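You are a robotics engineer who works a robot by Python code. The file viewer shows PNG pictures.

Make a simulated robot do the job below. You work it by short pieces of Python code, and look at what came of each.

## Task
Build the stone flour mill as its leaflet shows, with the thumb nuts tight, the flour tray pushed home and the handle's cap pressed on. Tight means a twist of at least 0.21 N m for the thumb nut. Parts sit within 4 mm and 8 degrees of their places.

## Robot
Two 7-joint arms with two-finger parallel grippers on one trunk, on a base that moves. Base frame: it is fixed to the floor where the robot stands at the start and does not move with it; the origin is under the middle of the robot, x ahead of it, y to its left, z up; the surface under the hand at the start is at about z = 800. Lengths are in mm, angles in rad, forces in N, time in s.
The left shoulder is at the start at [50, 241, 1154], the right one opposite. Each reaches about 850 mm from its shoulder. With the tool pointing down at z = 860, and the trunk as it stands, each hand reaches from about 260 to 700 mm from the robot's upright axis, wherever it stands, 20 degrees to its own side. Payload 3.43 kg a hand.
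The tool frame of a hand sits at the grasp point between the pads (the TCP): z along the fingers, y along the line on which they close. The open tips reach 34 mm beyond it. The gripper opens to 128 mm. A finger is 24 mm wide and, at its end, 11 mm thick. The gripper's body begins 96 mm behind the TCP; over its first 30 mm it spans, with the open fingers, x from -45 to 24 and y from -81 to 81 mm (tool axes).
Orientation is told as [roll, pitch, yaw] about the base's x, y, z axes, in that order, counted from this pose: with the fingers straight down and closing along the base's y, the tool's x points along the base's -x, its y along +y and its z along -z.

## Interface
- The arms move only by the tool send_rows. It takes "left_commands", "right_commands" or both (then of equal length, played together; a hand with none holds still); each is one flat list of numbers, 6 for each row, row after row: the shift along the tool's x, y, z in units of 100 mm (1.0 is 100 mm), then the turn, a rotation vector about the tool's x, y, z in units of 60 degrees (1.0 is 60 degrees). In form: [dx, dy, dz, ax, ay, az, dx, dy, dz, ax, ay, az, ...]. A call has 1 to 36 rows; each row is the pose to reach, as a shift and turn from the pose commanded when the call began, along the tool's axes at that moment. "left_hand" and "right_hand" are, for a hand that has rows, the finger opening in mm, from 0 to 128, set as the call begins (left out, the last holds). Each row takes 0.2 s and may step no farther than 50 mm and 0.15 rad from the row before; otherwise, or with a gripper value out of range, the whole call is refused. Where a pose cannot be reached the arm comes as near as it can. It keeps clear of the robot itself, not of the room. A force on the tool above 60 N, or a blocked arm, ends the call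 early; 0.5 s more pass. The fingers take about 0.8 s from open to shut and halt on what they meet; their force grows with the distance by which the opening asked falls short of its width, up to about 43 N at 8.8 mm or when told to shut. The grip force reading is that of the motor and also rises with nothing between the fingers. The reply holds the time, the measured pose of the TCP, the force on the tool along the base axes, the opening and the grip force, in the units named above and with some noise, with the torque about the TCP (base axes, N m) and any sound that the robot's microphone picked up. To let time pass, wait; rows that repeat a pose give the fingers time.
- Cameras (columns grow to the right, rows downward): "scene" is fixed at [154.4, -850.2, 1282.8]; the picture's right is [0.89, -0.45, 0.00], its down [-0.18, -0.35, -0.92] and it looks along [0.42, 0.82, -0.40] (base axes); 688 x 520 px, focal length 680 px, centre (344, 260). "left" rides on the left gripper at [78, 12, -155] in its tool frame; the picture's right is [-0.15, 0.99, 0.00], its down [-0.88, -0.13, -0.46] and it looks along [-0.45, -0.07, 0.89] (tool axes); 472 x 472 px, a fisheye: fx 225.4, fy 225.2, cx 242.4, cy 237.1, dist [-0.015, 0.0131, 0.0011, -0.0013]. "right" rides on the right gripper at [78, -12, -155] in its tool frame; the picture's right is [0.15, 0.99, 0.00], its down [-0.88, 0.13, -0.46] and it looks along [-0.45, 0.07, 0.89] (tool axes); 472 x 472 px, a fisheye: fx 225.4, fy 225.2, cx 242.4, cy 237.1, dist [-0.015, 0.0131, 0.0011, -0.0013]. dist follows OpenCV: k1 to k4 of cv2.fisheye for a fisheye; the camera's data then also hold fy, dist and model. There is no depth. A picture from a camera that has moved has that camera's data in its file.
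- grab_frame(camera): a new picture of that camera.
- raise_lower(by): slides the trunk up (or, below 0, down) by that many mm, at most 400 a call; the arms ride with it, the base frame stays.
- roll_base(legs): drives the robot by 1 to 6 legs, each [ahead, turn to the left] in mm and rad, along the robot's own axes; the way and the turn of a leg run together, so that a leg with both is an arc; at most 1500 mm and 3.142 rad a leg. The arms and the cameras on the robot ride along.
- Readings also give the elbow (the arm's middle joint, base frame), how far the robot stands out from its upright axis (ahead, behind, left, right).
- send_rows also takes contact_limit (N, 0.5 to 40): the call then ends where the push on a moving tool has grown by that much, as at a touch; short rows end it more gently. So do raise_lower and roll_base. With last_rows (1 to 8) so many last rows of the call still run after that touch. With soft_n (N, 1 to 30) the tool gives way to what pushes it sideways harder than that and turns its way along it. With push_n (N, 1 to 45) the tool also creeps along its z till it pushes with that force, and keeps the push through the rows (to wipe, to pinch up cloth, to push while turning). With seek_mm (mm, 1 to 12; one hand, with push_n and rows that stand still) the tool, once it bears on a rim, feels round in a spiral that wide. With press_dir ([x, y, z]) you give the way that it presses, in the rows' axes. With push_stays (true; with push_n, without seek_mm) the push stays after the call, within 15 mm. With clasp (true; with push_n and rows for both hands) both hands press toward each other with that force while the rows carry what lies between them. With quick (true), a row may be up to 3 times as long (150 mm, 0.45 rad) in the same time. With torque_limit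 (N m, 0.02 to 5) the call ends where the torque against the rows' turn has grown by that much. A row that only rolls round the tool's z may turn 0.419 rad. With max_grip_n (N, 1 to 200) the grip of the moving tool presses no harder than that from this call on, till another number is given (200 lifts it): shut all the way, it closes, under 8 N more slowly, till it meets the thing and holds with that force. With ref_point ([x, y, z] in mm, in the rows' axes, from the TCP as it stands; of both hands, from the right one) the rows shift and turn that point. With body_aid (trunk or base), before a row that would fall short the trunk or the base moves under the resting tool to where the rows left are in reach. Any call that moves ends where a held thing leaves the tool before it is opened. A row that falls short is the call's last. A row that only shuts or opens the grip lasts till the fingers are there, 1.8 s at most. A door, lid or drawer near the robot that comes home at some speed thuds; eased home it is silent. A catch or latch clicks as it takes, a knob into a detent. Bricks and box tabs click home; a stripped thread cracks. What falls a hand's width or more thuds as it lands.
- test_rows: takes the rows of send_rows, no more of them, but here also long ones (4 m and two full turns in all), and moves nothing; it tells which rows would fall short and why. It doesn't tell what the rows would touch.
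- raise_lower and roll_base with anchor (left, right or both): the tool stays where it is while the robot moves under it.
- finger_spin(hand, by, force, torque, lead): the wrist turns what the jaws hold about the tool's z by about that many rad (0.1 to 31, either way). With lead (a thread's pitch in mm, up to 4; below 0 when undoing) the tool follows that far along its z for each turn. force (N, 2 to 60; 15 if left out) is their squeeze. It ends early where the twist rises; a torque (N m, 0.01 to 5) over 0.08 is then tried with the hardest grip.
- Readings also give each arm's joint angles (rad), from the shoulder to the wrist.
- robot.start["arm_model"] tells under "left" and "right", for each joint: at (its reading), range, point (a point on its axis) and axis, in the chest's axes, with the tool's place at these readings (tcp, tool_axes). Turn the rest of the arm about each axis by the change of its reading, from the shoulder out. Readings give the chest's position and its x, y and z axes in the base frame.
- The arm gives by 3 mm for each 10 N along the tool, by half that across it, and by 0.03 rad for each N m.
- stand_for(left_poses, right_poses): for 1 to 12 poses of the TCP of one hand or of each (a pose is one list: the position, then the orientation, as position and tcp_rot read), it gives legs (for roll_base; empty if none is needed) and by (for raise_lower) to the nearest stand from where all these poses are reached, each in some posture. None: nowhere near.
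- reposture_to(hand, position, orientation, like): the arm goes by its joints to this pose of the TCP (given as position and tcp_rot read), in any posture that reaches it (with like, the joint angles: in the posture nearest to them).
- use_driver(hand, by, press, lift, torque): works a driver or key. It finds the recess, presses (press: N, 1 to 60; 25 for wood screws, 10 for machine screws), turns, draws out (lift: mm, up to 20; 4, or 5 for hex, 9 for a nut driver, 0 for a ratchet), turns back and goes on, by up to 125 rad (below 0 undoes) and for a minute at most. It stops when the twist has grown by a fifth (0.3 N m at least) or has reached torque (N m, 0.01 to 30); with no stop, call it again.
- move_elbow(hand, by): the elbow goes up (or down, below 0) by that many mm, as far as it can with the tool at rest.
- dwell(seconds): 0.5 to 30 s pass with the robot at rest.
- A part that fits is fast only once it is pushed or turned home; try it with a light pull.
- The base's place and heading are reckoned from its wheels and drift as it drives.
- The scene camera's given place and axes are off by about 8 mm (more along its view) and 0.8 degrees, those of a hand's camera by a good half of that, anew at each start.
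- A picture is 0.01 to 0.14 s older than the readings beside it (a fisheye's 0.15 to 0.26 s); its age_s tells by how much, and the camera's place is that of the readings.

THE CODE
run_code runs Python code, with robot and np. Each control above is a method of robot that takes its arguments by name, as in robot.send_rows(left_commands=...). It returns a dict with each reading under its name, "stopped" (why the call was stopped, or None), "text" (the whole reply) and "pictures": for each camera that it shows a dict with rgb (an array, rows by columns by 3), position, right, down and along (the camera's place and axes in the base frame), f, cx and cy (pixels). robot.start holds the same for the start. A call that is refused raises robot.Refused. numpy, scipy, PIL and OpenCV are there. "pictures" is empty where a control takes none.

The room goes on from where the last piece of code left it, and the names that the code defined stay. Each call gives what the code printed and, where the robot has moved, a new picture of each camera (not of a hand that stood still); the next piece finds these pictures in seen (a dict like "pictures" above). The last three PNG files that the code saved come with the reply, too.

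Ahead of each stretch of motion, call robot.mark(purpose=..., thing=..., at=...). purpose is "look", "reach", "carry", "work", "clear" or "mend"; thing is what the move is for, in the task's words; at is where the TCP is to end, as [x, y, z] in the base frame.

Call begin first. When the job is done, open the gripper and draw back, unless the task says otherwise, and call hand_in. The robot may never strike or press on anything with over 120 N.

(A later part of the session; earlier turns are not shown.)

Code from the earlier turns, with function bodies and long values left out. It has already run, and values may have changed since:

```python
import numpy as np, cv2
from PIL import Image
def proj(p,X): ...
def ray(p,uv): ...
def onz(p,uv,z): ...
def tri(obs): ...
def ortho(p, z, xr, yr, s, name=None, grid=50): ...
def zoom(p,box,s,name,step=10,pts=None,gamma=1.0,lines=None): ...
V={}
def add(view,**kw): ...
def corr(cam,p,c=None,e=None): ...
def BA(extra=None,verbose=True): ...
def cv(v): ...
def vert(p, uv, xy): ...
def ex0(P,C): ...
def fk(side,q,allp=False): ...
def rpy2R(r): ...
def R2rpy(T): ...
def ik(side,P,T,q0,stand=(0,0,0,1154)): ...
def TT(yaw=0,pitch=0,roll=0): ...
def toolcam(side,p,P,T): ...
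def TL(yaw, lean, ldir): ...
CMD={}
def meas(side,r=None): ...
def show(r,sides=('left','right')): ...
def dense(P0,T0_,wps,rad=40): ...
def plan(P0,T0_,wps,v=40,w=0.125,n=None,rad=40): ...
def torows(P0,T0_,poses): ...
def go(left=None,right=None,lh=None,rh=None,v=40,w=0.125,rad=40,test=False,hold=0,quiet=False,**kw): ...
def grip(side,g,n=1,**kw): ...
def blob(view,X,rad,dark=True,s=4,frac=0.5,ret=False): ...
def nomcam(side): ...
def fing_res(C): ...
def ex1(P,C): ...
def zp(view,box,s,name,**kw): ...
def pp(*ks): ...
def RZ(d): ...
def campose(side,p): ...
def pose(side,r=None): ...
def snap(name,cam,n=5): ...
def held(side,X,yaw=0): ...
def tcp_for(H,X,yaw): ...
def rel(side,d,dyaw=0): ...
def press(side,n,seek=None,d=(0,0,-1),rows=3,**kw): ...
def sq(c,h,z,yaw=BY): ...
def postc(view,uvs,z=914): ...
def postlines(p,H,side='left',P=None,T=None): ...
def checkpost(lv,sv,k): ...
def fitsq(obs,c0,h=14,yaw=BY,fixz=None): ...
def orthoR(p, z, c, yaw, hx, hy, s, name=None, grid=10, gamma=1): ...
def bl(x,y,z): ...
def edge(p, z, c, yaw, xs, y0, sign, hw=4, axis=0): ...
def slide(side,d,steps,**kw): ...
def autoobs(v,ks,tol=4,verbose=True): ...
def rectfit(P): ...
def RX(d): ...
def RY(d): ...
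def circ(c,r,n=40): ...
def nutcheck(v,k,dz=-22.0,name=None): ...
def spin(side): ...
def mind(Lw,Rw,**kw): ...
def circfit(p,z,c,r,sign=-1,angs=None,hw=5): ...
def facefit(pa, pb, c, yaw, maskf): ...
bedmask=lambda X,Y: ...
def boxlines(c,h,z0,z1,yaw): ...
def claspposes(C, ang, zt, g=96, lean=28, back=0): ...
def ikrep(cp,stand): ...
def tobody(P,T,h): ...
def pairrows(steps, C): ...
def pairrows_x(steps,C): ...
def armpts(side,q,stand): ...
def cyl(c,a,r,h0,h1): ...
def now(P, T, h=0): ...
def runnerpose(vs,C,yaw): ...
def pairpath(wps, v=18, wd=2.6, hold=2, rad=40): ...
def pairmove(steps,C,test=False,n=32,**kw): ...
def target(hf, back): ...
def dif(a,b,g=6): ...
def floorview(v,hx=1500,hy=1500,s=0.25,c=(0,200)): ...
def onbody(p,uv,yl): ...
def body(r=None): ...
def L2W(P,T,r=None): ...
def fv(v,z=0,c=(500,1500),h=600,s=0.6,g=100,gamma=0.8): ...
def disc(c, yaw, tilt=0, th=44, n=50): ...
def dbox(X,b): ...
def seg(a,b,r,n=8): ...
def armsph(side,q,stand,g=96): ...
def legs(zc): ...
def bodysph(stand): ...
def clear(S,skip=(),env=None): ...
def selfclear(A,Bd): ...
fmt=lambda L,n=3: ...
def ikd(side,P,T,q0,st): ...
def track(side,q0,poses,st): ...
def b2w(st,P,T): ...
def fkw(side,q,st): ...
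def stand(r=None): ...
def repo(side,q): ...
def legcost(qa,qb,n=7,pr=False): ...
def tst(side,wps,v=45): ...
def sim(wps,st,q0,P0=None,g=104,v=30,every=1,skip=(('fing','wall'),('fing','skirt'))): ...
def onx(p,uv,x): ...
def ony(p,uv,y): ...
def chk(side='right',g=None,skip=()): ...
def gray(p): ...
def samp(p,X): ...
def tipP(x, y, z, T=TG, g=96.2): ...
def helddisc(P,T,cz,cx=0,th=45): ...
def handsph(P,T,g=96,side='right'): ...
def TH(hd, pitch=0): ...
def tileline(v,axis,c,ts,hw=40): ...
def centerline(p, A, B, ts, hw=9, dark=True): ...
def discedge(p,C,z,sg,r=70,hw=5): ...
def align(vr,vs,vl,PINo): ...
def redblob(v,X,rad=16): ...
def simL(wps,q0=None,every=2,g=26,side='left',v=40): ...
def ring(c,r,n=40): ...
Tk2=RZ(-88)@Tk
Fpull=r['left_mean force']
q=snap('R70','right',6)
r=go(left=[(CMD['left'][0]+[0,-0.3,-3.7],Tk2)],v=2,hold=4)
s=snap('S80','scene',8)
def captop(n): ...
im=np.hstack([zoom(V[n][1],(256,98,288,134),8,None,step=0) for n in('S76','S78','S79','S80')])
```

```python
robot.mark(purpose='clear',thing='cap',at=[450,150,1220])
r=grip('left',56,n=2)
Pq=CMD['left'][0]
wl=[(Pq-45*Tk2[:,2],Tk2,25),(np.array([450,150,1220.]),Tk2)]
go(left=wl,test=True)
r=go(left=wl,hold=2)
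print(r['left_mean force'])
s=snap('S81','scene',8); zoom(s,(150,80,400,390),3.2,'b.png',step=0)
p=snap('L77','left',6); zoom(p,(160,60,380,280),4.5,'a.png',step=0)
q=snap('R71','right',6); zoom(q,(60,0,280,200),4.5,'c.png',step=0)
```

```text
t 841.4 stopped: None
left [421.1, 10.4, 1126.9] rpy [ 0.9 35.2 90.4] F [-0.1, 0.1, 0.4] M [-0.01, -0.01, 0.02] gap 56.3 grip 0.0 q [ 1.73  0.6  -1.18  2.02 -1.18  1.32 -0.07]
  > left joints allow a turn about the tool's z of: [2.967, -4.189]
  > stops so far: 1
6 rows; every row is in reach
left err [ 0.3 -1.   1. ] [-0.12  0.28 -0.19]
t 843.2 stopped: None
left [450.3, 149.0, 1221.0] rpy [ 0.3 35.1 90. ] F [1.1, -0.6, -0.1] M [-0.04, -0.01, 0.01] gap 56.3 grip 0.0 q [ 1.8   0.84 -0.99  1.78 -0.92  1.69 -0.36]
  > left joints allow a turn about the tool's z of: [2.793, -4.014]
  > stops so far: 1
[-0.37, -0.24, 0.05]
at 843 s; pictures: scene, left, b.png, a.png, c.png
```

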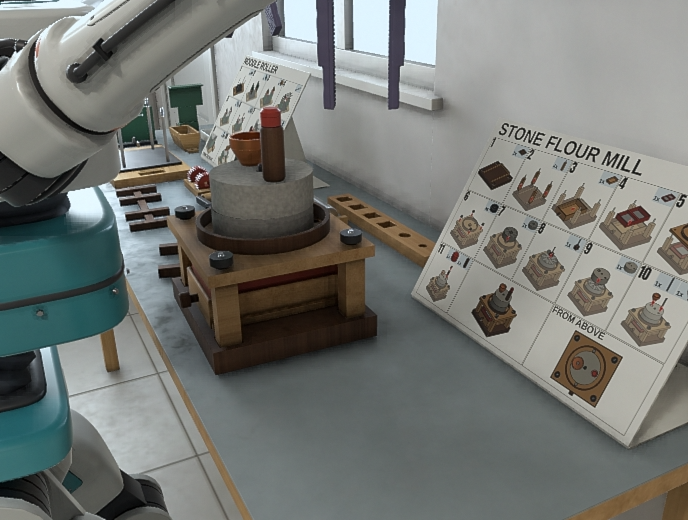

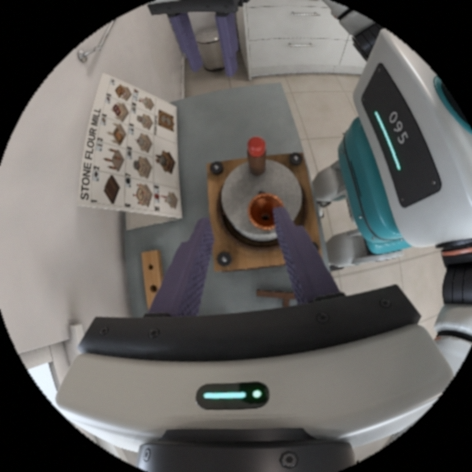

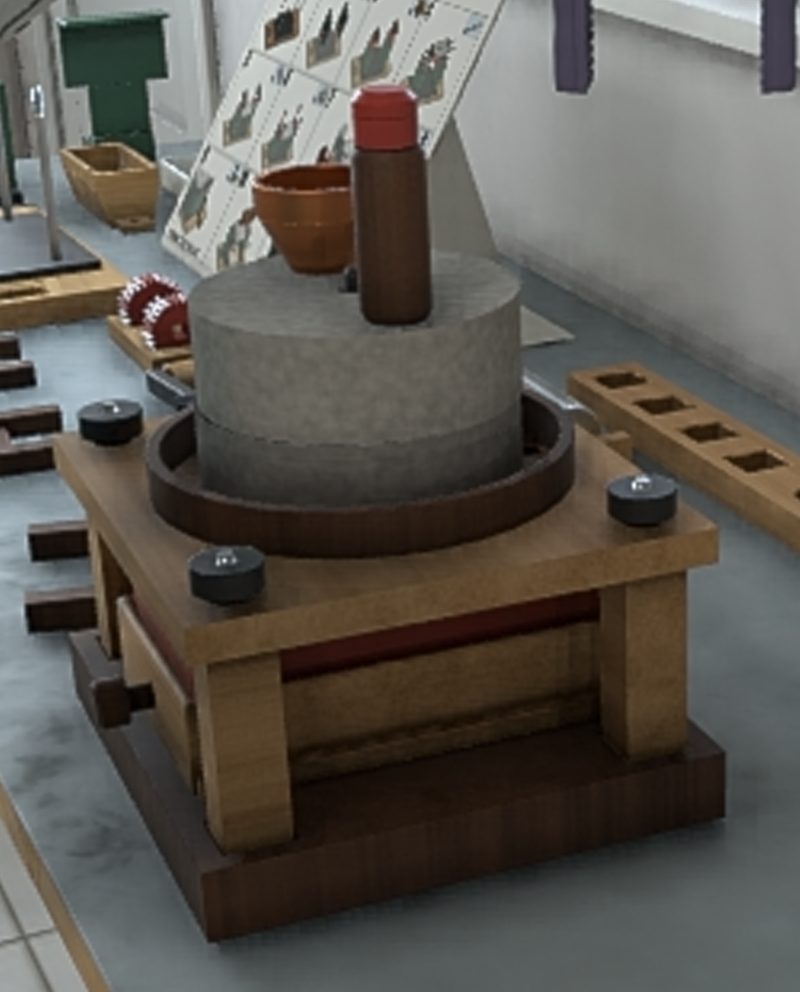

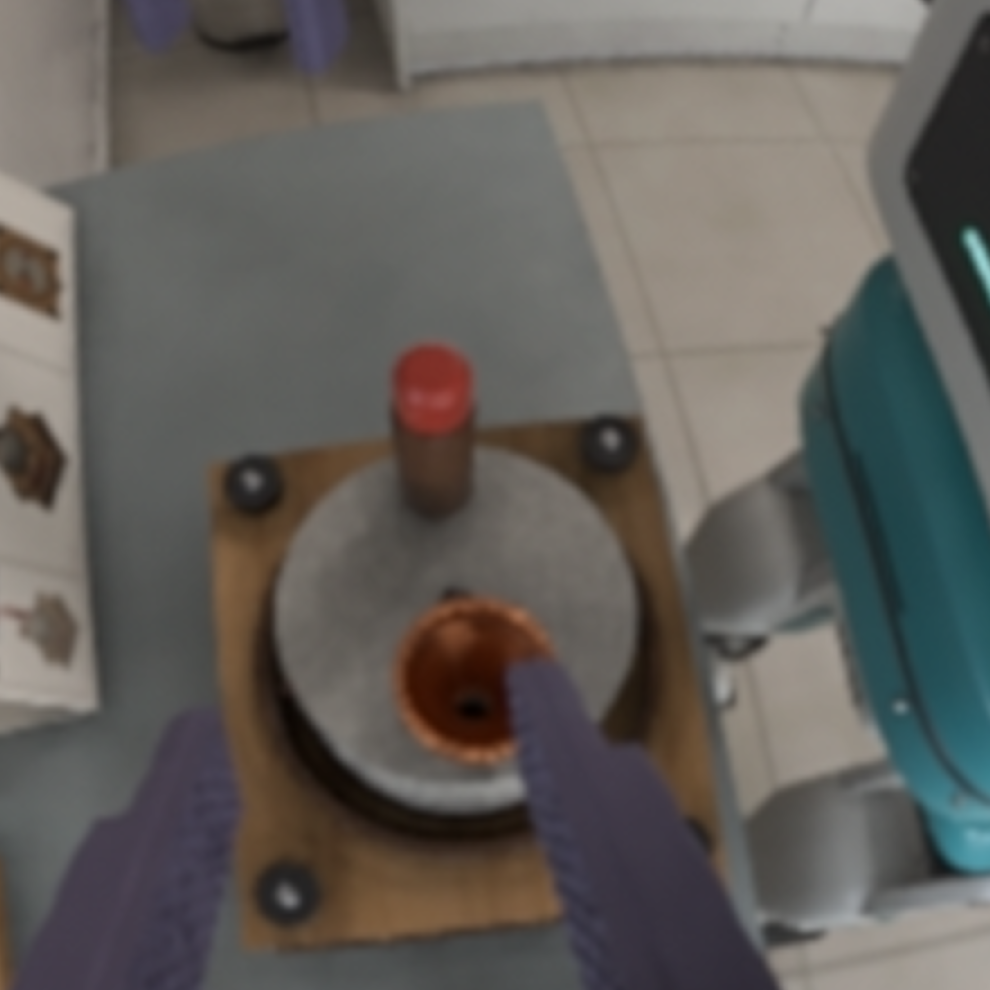

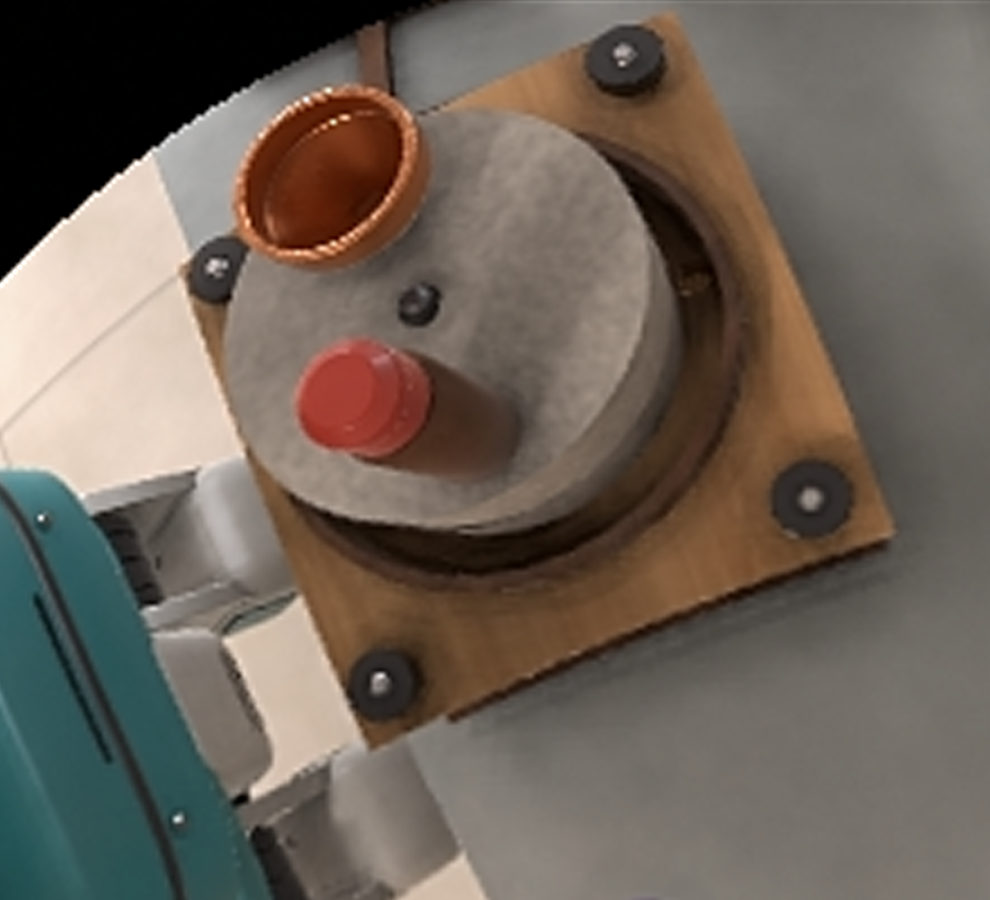

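```python
names=[k for k in V if k.startswith('S')]; 
ref=V['S81'][1]['rgb'].astype(np.float32).mean(2)
def shift(n,box):
    x0,y0,x1,y1=box; a=V[n][1]['rgb'].astype(np.float32).mean(2)
    m=cv2.matchTemplate(a[y0-8:y1+8,x0-8:x1+8],ref[y0:y1,x0:x1],cv2.TM_CCOEFF_NORMED); j,i=np.unravel_index(m.argmax(),m.shape)
    return (int(i-8),int(j-8),round(float(m.max()),2))
print([(n,shift(n,(174,284,204,312))) for n in names[8:]])
a=zoom(V['S0'][1],(80,40,480,400),1.6,None,step=0); b=zoom(V['S81'][1],(80,40,480,400),1.6,None,step=0)
Image.fromarray(np.hstack([a,b])).save('a.png')
im=np.hstack([zoom(V['S81'][1],(465,275,525,345),8,None,step=0,gamma=.7),zoom(V['S81'][1],(545,325,630,412),8,None,step=0,gamma=.7)[:560]]); Image.fromarray(im).save('b.png')
zoom(V['R66'][1],(120,0,340,220),4.5,'c.png',step=0)
```

```text
[('S14', (8, 3, 0.14)), ('S15', (0, 0, 0.87)), ('S16', (0, 0, 0.91)), ('S17', (0, 0, 0.9)), ('S18', (0, 0, 0.91)), ('S19', (0, 0, 0.9)), ('S20', (0, 0, 0.99)), ('S21', (0, 0, 1.0)), ('S22', (0, 0, 0.99)), ('S23', (0, 0, 1.0)), ('S24', (0, 0, 0.99)), ('S25', (0, 0, 1.0)), ('S26', (0, 0, 1.0)), ('S27', (0, 0, 1.0)), ('S28', (0, 0, 1.0)), ('S29', (0, 0, 1.0)), ('S30', (0, 0, 1.0)), ('S31', (0, 0, 1.0)), ('S32', (0, 0, 1.0)), ('S33', (-8, -8, 0.1)), ('S34', (8, 6, 0.29)), ('S35', (8, 6, 0.28)), ('S36', (0, 0, 1.0)), ('S37', (0, 0, 1.0)), ('S38', (0, 0, 1.0)), ('S39', (0, 0, 1.0)), ('S40', (0, 0, 0.97)), ('S41', (0, 0, 0.93)), ('S42', (0, 0, 0.92)), ('S43', (0, 0, 0.96)), ('S44', (0, 0, 0.96)), ('S45', (0, 0, 0.96)), ('S46', (0, 0, 0.92)), ('S47', (0, 0, 0.93)), ('S48', (0, 0, 0.95)), ('S49', (0, 0, 0.95)), ('S50', (0, 0, 0.97)), ('S51', (0, 0, 0.97)), ('S52', (0, 0, 0.97)), ('S53', (0, 0, 0.99)), ('S54', (0, 0, 0.99)), ('S55', (0, 0, 0.99)), ('S56', (0, 0, 1.0)), ('S57',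 (0, 0, 1.0)), ('S58', (4, 8, 0.38)), ('S59', (8, -1, -0.03)), ('S60', (8, 2, 0.08)), ('S61', (8, -3, 0.05)), ('S62', (8, -3, 0.04)), ('S63', (8, 0, 0.13)), ('S64', (8, -1, 0.21)), ('S65', (8, -1, 0.2)), ('S66', (8, -4, 0.03)), ('S67', (8, 1, 0.1)), ('S68', (8, 0, 0.11)), ('S69', (8, -1, 0.08)), ('S70', (8, 0, 0.08)), ('S71', (0, 0, 1.0)), ('S72', (0, 0, 1.0)), ('S73', (0, 0, 1.0)), ('S74', (0, 0, 1.0)), ('S75', (0, 0, 1.0)), ('S76', (0, 0, 1.0)), ('S77', (0, 0, 1.0)), ('S78', (0, 0, 1.0)), ('S79', (0, 0, 1.0)), ('S80', (0, 0, 1.0)), ('S81', (0, 0, 1.0))]
at 843 s; pictures: a.png, b.png, c.png
```

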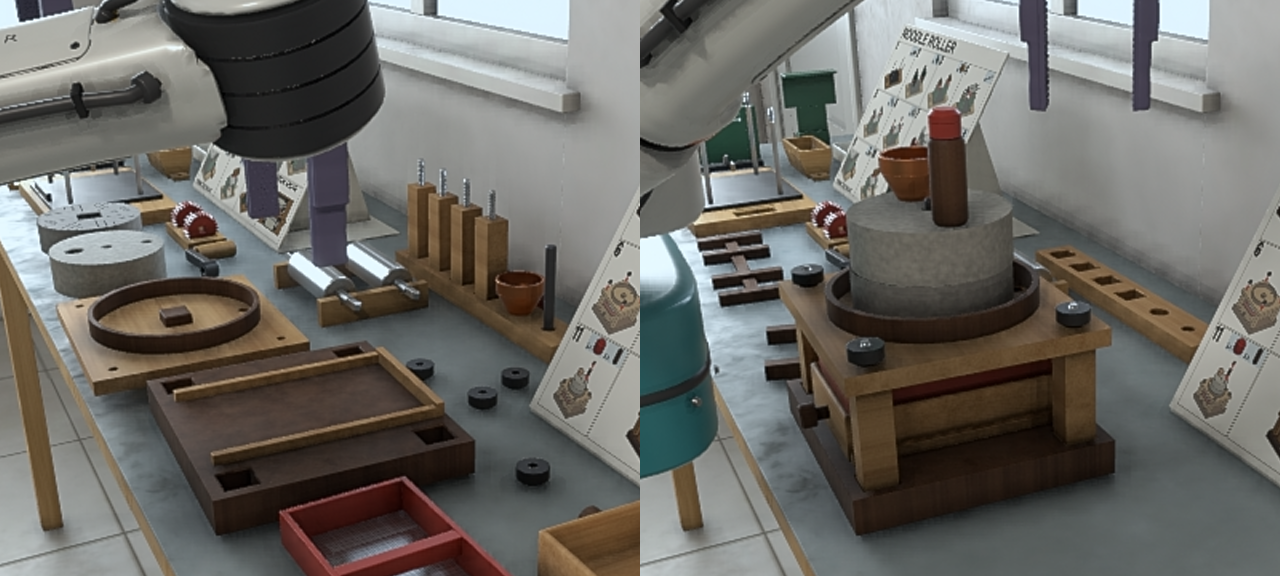

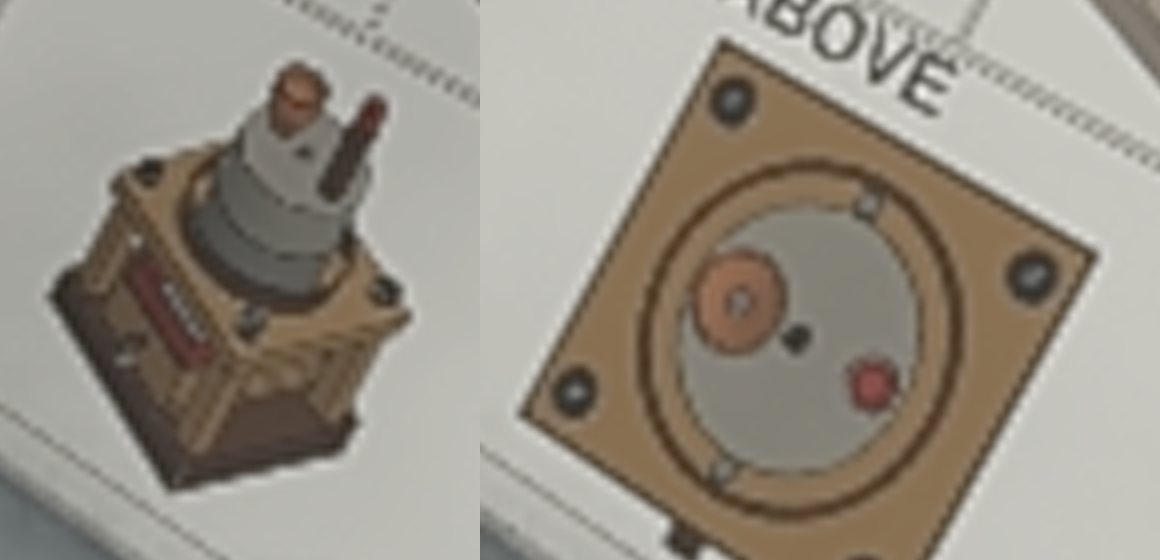

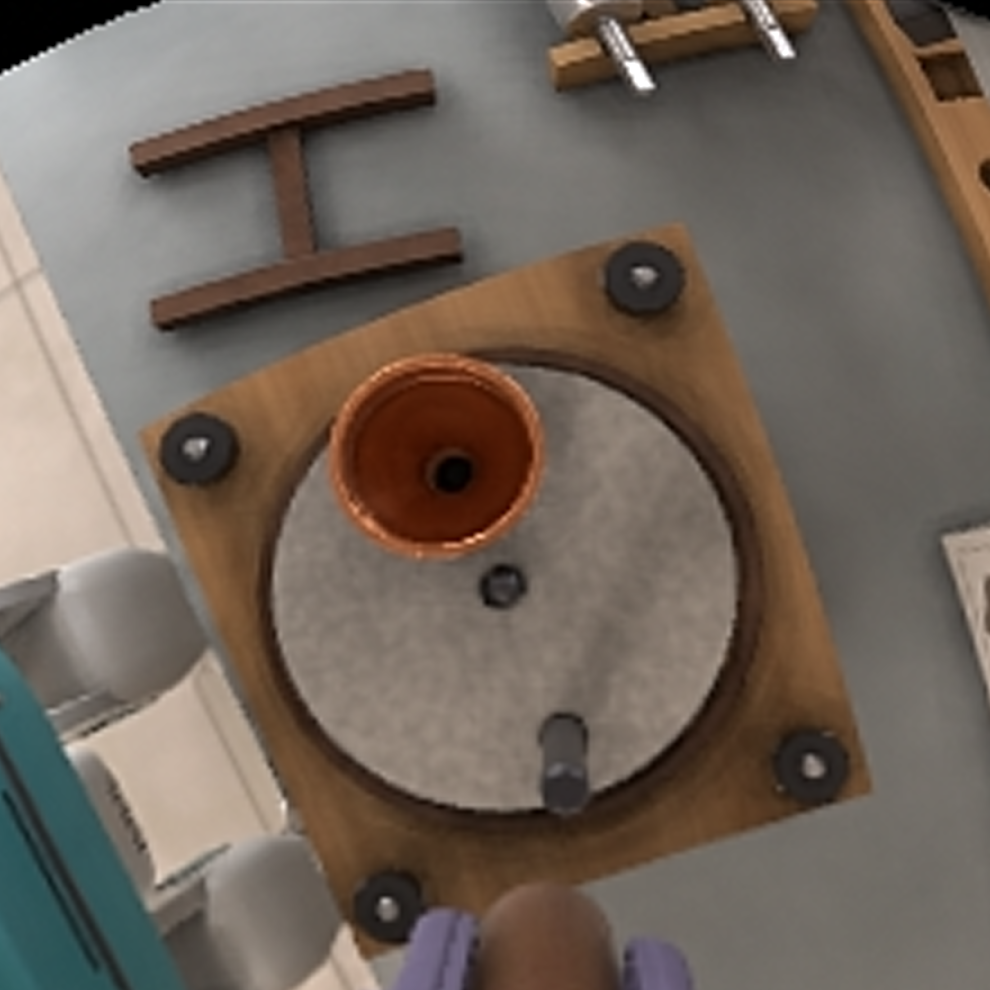

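Request:
hand_in()

```text
Handed in.
```

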